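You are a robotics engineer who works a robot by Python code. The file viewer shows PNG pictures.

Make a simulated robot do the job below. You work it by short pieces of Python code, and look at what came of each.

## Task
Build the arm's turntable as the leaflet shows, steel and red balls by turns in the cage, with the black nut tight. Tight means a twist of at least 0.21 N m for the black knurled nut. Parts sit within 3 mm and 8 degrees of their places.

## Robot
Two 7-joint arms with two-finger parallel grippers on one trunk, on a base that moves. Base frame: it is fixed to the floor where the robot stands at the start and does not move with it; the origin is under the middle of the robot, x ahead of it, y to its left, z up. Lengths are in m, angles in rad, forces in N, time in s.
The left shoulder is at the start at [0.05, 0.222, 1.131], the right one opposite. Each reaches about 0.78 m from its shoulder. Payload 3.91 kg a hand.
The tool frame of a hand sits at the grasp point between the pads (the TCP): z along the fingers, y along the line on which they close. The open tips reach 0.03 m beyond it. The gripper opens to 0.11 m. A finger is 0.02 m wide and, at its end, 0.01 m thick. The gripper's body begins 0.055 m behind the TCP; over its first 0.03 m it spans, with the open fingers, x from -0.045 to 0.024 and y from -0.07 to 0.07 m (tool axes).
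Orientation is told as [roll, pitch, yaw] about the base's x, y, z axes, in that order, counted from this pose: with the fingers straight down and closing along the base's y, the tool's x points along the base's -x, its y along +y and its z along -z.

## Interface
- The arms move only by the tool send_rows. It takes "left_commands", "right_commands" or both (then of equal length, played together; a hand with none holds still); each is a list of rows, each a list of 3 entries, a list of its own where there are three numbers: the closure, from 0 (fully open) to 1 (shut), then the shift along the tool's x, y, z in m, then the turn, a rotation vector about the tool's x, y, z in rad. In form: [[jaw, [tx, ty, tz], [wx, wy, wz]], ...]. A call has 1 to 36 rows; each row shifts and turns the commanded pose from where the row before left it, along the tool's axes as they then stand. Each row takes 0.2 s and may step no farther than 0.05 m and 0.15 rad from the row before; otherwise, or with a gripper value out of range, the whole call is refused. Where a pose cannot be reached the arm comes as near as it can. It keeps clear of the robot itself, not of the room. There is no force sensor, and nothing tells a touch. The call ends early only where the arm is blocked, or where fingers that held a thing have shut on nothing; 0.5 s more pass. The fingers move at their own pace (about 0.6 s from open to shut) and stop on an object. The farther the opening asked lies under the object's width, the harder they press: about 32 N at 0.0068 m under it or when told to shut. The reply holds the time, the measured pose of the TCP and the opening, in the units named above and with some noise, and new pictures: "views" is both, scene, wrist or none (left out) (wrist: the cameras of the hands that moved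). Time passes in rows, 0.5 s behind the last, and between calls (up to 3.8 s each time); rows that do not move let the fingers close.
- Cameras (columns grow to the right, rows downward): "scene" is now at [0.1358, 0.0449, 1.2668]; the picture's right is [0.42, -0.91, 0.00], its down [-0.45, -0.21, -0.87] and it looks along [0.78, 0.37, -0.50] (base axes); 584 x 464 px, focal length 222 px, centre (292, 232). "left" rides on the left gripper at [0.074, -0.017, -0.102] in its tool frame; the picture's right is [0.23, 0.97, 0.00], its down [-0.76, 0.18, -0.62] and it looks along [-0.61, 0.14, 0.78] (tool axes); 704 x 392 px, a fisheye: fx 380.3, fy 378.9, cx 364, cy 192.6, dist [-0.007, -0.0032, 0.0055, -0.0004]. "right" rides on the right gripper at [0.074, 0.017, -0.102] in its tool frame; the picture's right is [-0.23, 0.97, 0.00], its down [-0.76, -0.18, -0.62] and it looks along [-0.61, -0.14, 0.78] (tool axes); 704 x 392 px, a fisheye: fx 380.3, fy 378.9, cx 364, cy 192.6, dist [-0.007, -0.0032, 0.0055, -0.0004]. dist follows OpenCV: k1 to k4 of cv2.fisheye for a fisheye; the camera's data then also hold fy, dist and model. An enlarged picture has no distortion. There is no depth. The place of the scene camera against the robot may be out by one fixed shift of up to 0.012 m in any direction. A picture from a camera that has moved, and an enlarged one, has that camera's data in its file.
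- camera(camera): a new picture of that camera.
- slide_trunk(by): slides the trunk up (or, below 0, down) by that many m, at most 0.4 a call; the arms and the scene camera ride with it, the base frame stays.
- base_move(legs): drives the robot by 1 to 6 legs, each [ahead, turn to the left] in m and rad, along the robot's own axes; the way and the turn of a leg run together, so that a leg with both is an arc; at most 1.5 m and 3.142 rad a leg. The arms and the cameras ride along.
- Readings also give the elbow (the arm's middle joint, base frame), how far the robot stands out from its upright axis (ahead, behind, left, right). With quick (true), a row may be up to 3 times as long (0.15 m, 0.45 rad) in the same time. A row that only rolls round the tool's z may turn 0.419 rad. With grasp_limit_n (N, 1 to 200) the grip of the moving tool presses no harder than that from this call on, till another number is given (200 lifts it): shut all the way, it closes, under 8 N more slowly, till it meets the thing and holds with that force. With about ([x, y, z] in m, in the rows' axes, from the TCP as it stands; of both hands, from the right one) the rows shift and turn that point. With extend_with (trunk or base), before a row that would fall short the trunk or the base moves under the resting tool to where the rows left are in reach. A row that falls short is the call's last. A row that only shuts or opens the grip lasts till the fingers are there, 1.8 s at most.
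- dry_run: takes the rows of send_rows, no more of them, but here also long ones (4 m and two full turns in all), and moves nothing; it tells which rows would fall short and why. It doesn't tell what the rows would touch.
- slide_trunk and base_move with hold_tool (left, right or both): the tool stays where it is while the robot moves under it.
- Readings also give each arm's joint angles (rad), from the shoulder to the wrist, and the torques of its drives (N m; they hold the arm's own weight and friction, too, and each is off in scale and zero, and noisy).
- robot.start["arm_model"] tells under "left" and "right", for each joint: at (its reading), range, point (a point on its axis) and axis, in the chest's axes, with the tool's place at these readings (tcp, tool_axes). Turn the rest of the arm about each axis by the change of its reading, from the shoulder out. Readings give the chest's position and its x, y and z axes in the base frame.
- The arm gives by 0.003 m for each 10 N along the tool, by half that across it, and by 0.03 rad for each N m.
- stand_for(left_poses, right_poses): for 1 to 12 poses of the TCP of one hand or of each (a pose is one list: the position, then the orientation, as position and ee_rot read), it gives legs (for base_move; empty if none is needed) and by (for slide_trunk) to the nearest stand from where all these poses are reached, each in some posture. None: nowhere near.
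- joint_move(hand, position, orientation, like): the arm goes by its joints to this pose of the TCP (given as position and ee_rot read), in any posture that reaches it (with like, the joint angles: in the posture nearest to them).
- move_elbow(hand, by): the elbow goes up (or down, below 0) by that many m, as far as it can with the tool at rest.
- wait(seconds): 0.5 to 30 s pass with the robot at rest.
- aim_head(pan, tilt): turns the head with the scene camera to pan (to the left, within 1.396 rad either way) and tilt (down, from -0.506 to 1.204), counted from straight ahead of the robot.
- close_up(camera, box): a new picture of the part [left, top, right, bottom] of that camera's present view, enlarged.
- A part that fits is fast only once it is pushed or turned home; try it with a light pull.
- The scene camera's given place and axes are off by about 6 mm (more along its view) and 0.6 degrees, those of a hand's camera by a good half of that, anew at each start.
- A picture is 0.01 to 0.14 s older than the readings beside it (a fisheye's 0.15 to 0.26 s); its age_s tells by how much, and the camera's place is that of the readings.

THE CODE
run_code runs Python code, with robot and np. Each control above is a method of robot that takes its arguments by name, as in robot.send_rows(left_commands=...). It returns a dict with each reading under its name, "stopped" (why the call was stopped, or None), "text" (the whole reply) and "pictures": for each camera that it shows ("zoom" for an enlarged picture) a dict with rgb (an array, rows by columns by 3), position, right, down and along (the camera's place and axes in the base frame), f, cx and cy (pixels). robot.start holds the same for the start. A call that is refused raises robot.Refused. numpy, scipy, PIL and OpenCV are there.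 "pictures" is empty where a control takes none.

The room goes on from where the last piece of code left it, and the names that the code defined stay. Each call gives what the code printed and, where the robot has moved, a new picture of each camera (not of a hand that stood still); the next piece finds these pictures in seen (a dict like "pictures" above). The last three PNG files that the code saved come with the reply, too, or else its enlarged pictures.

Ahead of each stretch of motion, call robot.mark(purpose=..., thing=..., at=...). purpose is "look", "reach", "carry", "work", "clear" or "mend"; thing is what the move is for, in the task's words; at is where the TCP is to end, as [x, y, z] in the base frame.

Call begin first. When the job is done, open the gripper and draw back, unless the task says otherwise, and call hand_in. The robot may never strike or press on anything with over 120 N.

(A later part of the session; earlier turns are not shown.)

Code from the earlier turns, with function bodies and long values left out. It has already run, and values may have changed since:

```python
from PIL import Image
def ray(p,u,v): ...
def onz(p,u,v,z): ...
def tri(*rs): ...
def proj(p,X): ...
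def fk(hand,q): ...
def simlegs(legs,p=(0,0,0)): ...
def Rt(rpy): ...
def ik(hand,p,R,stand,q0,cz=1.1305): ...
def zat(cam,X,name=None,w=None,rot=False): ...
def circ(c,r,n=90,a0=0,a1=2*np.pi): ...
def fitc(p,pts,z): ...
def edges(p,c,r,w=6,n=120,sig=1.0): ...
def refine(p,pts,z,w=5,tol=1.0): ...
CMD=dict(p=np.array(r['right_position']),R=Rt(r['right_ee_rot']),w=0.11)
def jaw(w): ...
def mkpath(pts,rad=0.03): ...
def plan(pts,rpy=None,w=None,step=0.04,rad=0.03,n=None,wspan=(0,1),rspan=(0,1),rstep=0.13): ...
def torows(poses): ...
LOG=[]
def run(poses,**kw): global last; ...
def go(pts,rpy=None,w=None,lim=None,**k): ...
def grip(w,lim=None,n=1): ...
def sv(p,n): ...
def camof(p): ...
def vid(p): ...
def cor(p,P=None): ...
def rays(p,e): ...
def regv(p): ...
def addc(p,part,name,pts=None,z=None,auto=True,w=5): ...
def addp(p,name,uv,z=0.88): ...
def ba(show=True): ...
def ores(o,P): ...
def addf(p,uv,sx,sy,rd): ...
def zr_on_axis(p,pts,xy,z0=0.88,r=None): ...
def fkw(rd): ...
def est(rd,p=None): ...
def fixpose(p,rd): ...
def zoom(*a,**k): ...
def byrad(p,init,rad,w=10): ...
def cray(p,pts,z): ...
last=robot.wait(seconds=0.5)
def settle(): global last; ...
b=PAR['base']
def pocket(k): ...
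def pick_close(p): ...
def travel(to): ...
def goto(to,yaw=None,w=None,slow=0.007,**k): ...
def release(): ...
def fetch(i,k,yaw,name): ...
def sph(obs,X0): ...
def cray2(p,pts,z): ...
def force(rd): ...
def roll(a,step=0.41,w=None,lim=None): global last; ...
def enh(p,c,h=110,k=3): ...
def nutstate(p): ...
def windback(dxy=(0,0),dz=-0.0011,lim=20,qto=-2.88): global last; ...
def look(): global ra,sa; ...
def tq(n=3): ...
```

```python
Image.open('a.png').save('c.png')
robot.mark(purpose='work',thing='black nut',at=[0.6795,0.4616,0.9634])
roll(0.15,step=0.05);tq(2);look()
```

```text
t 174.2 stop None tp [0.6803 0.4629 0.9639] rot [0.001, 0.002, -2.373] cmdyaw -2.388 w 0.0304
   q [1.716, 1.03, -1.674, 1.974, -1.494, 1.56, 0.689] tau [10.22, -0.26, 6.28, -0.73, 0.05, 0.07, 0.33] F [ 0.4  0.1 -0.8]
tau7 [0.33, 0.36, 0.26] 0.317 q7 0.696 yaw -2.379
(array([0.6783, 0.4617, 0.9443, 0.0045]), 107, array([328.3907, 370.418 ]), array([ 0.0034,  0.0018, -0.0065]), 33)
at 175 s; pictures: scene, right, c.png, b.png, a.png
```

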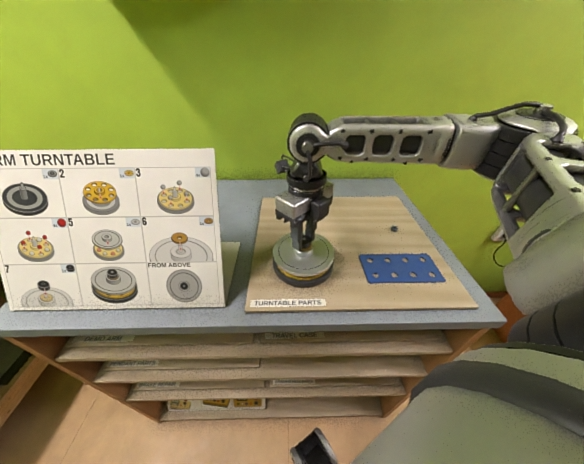

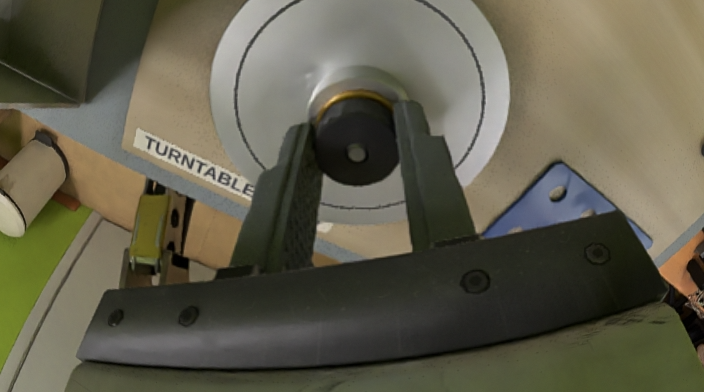

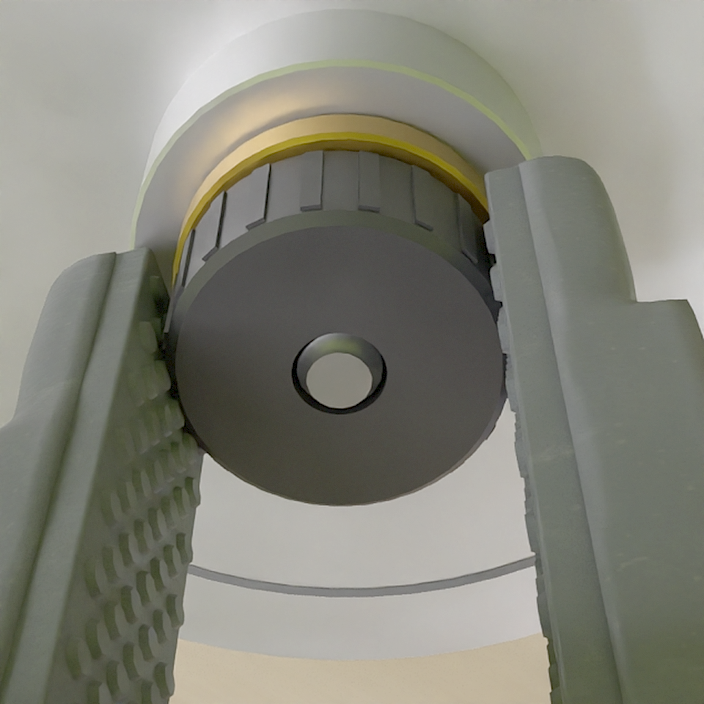

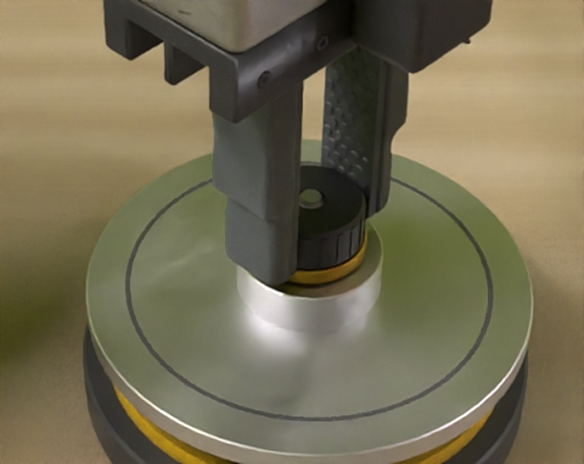

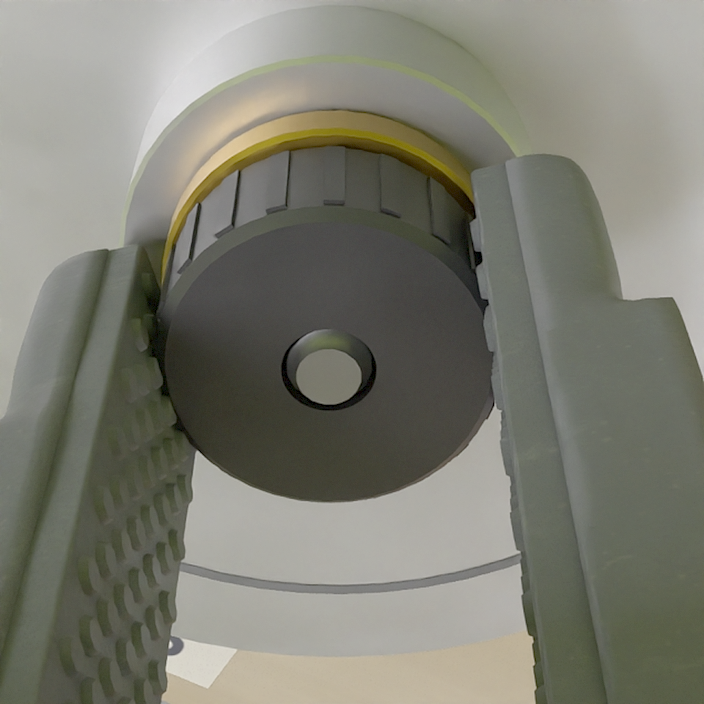

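```python
Image.open('a.png').save('c.png')
robot.mark(purpose='work',thing='black nut',at=[0.6795,0.4616,0.9634])
grip(0,lim=29)
roll(0.16,step=0.04);tq(2);look()
```

```text
t 175.6 rows 1 stop None cmd [0.6795 0.4617 0.9634] err mm [1.4 2.7 1.2] rot [-0.001, 0.002, -2.384] w 0.03
   q [1.716, 1.031, -1.672, 1.976, -1.496, 1.56, 0.698] tau [10.11, -0.79, 5.73, -0.13, 0.41, 0.16, 0.4]
t 176.7 stop None tp [0.6802 0.4627 0.9641] rot [0.0, 0.004, -2.531] cmdyaw -2.548 w 0.03
   q [1.714, 1.031, -1.67, 1.977, -1.497, 1.562, 0.848] tau [9.79, -0.14, 5.94, -0.16, 0.42, -0.05, 0.56] F [ 2.1 -0.6  0.1]
tau7 [0.56, 0.57, 0.49] 0.54 q7 0.853 yaw -2.535
(array([0.6783, 0.4617, 0.9443, 0.0045]), 107, array([328.8687, 384.2404]), array([ 0.0004,  0.0004, -0.0158]), 34)
at 178 s; pictures: scene, right, c.png, b.png, a.png
```

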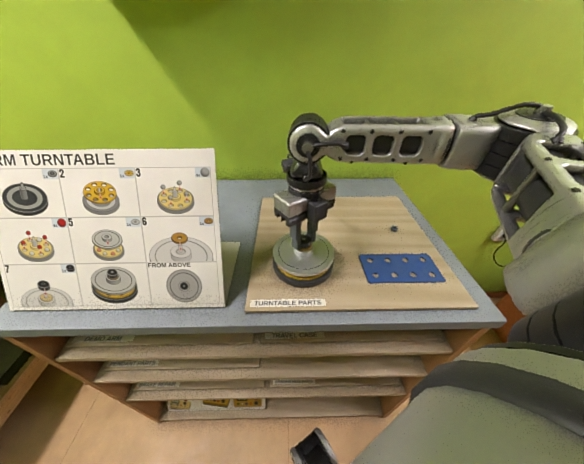

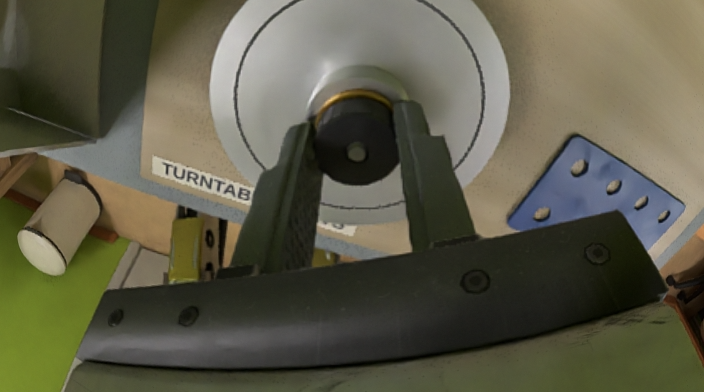

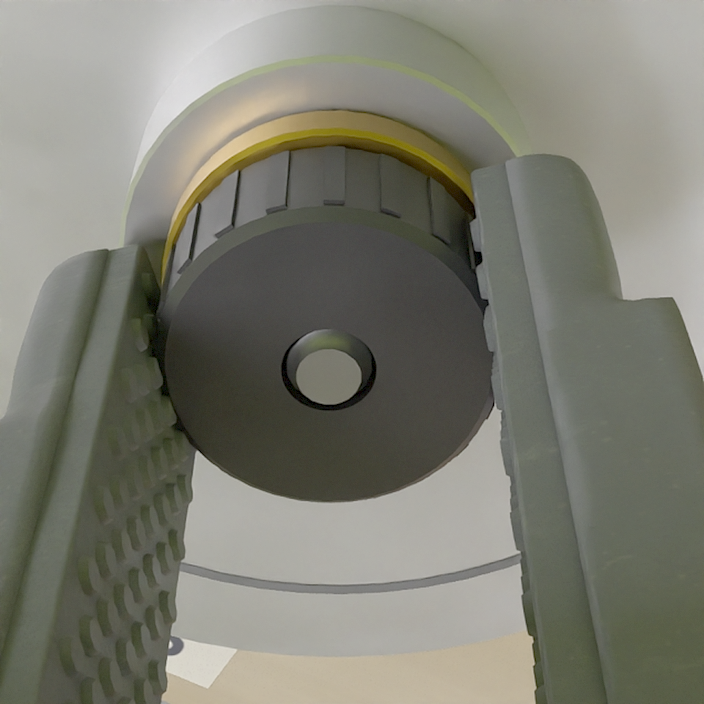

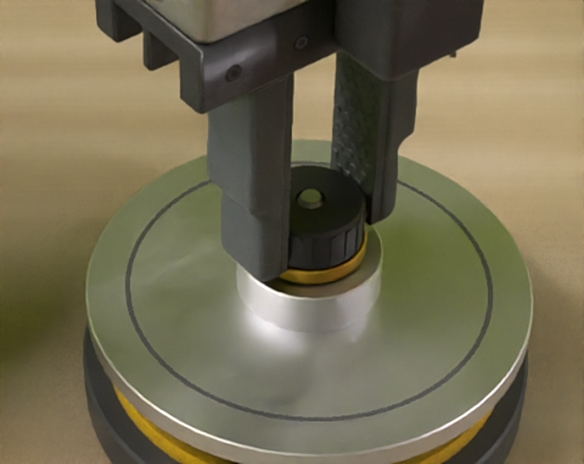

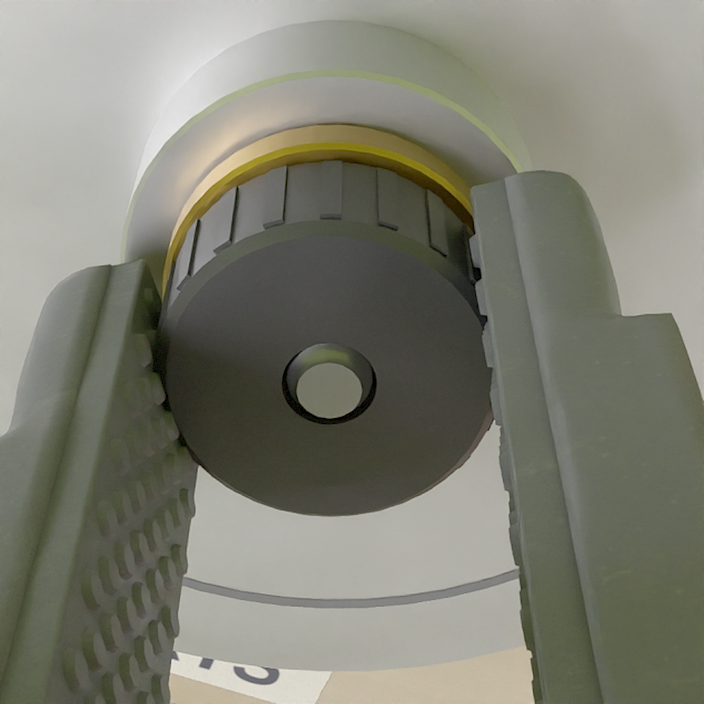

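```python
robot.mark(purpose='clear',thing='black nut',at=[0.67,0.42,1.09])
grip(0.05)
go([[*CMD['p'][:2],1.03],[0.67,0.42,1.09]],w=0.11,wspan=(0.3,1),rad=0.03)
settle()
sf=zat('scene',[*b,0.91],'a.png',w=80)
sg=zoom('scene',[240,185,490,320],'b.png')
rf=zat('right',[*b,0.93],'c.png',w=200)
print(zr_on_axis(sf,[(238,200),(311,248),(384,200)],b,0.926))
```

```text
t 178.2 rows 1 stop None cmd [0.6795 0.4617 0.9634] err mm [-1.1  0.4  0.5] rot [0.003, 0.004, -2.541] w 0.0499
   q [1.714, 1.031, -1.67, 1.981, -1.499, 1.56, 0.864] tau [10.78, 0.11, 6.02, -0.72, -0.02, 0.04, 0.11]
t 179.6 rows 5 stop None cmd [0.67 0.42 1.09] err mm [-0.2  0.5  1.6] rot [0.001, 0.002, -2.543] w 0.11
   q [1.974, 1.107, -1.536, 1.951, -1.248, 1.864, 0.817] tau [9.42, -2.46, 5.35, -1.77, -0.03, 0.09, 0.09]
[0.9275 0.0219]
at 180 s; pictures: scene, right, a.png, b.png, c.png
```

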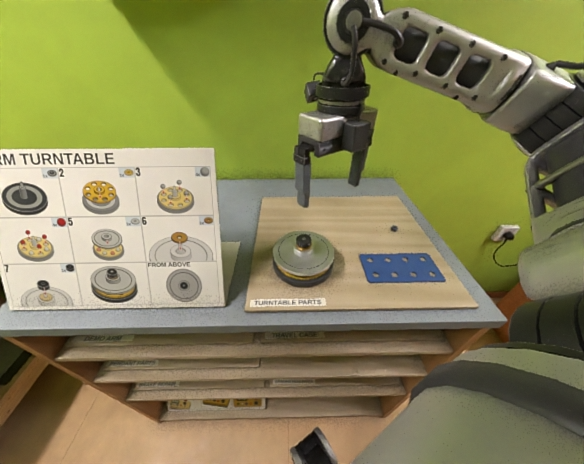

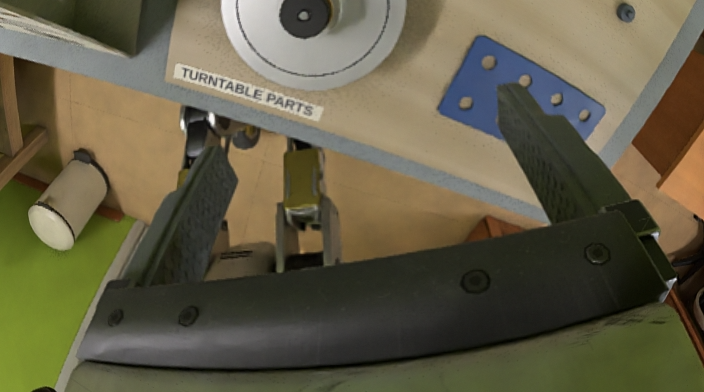

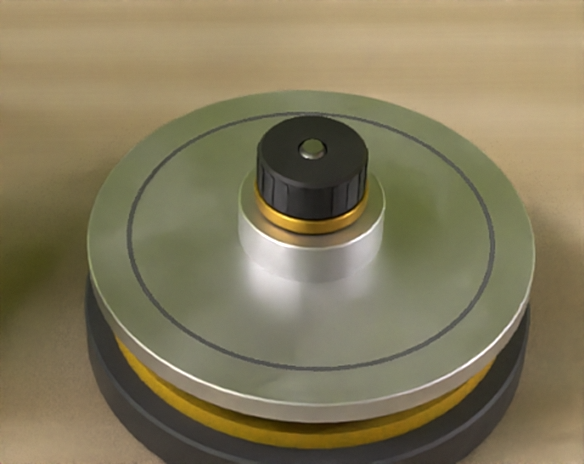

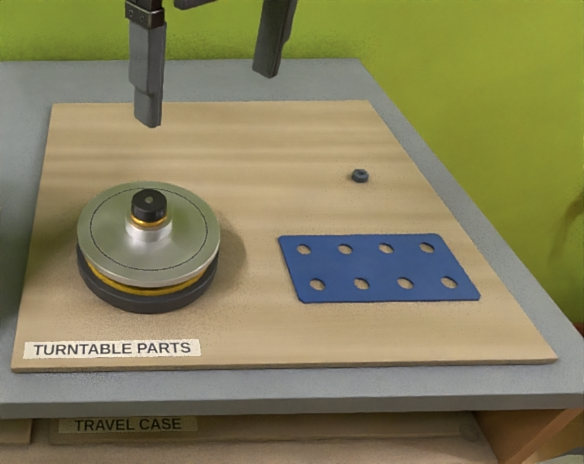

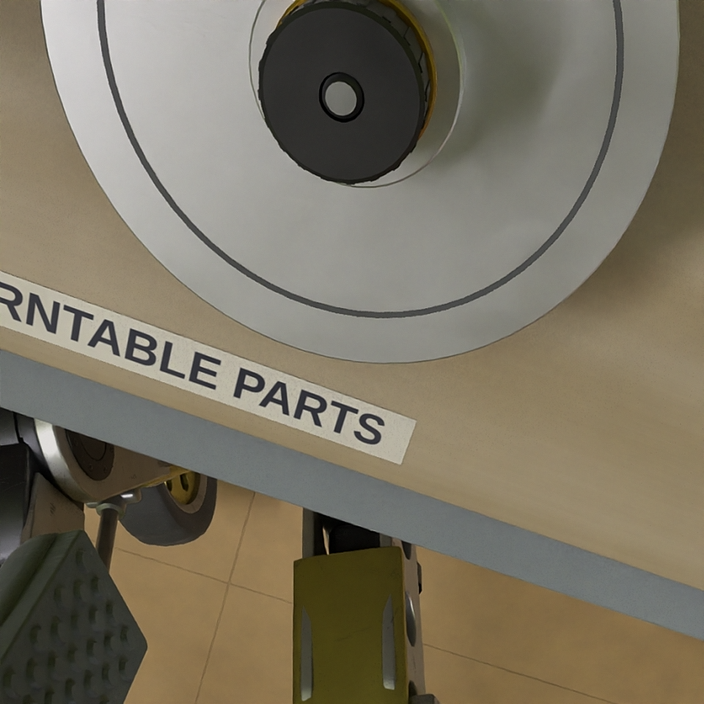

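Request:
hand_in()

```text
Handed in.
```

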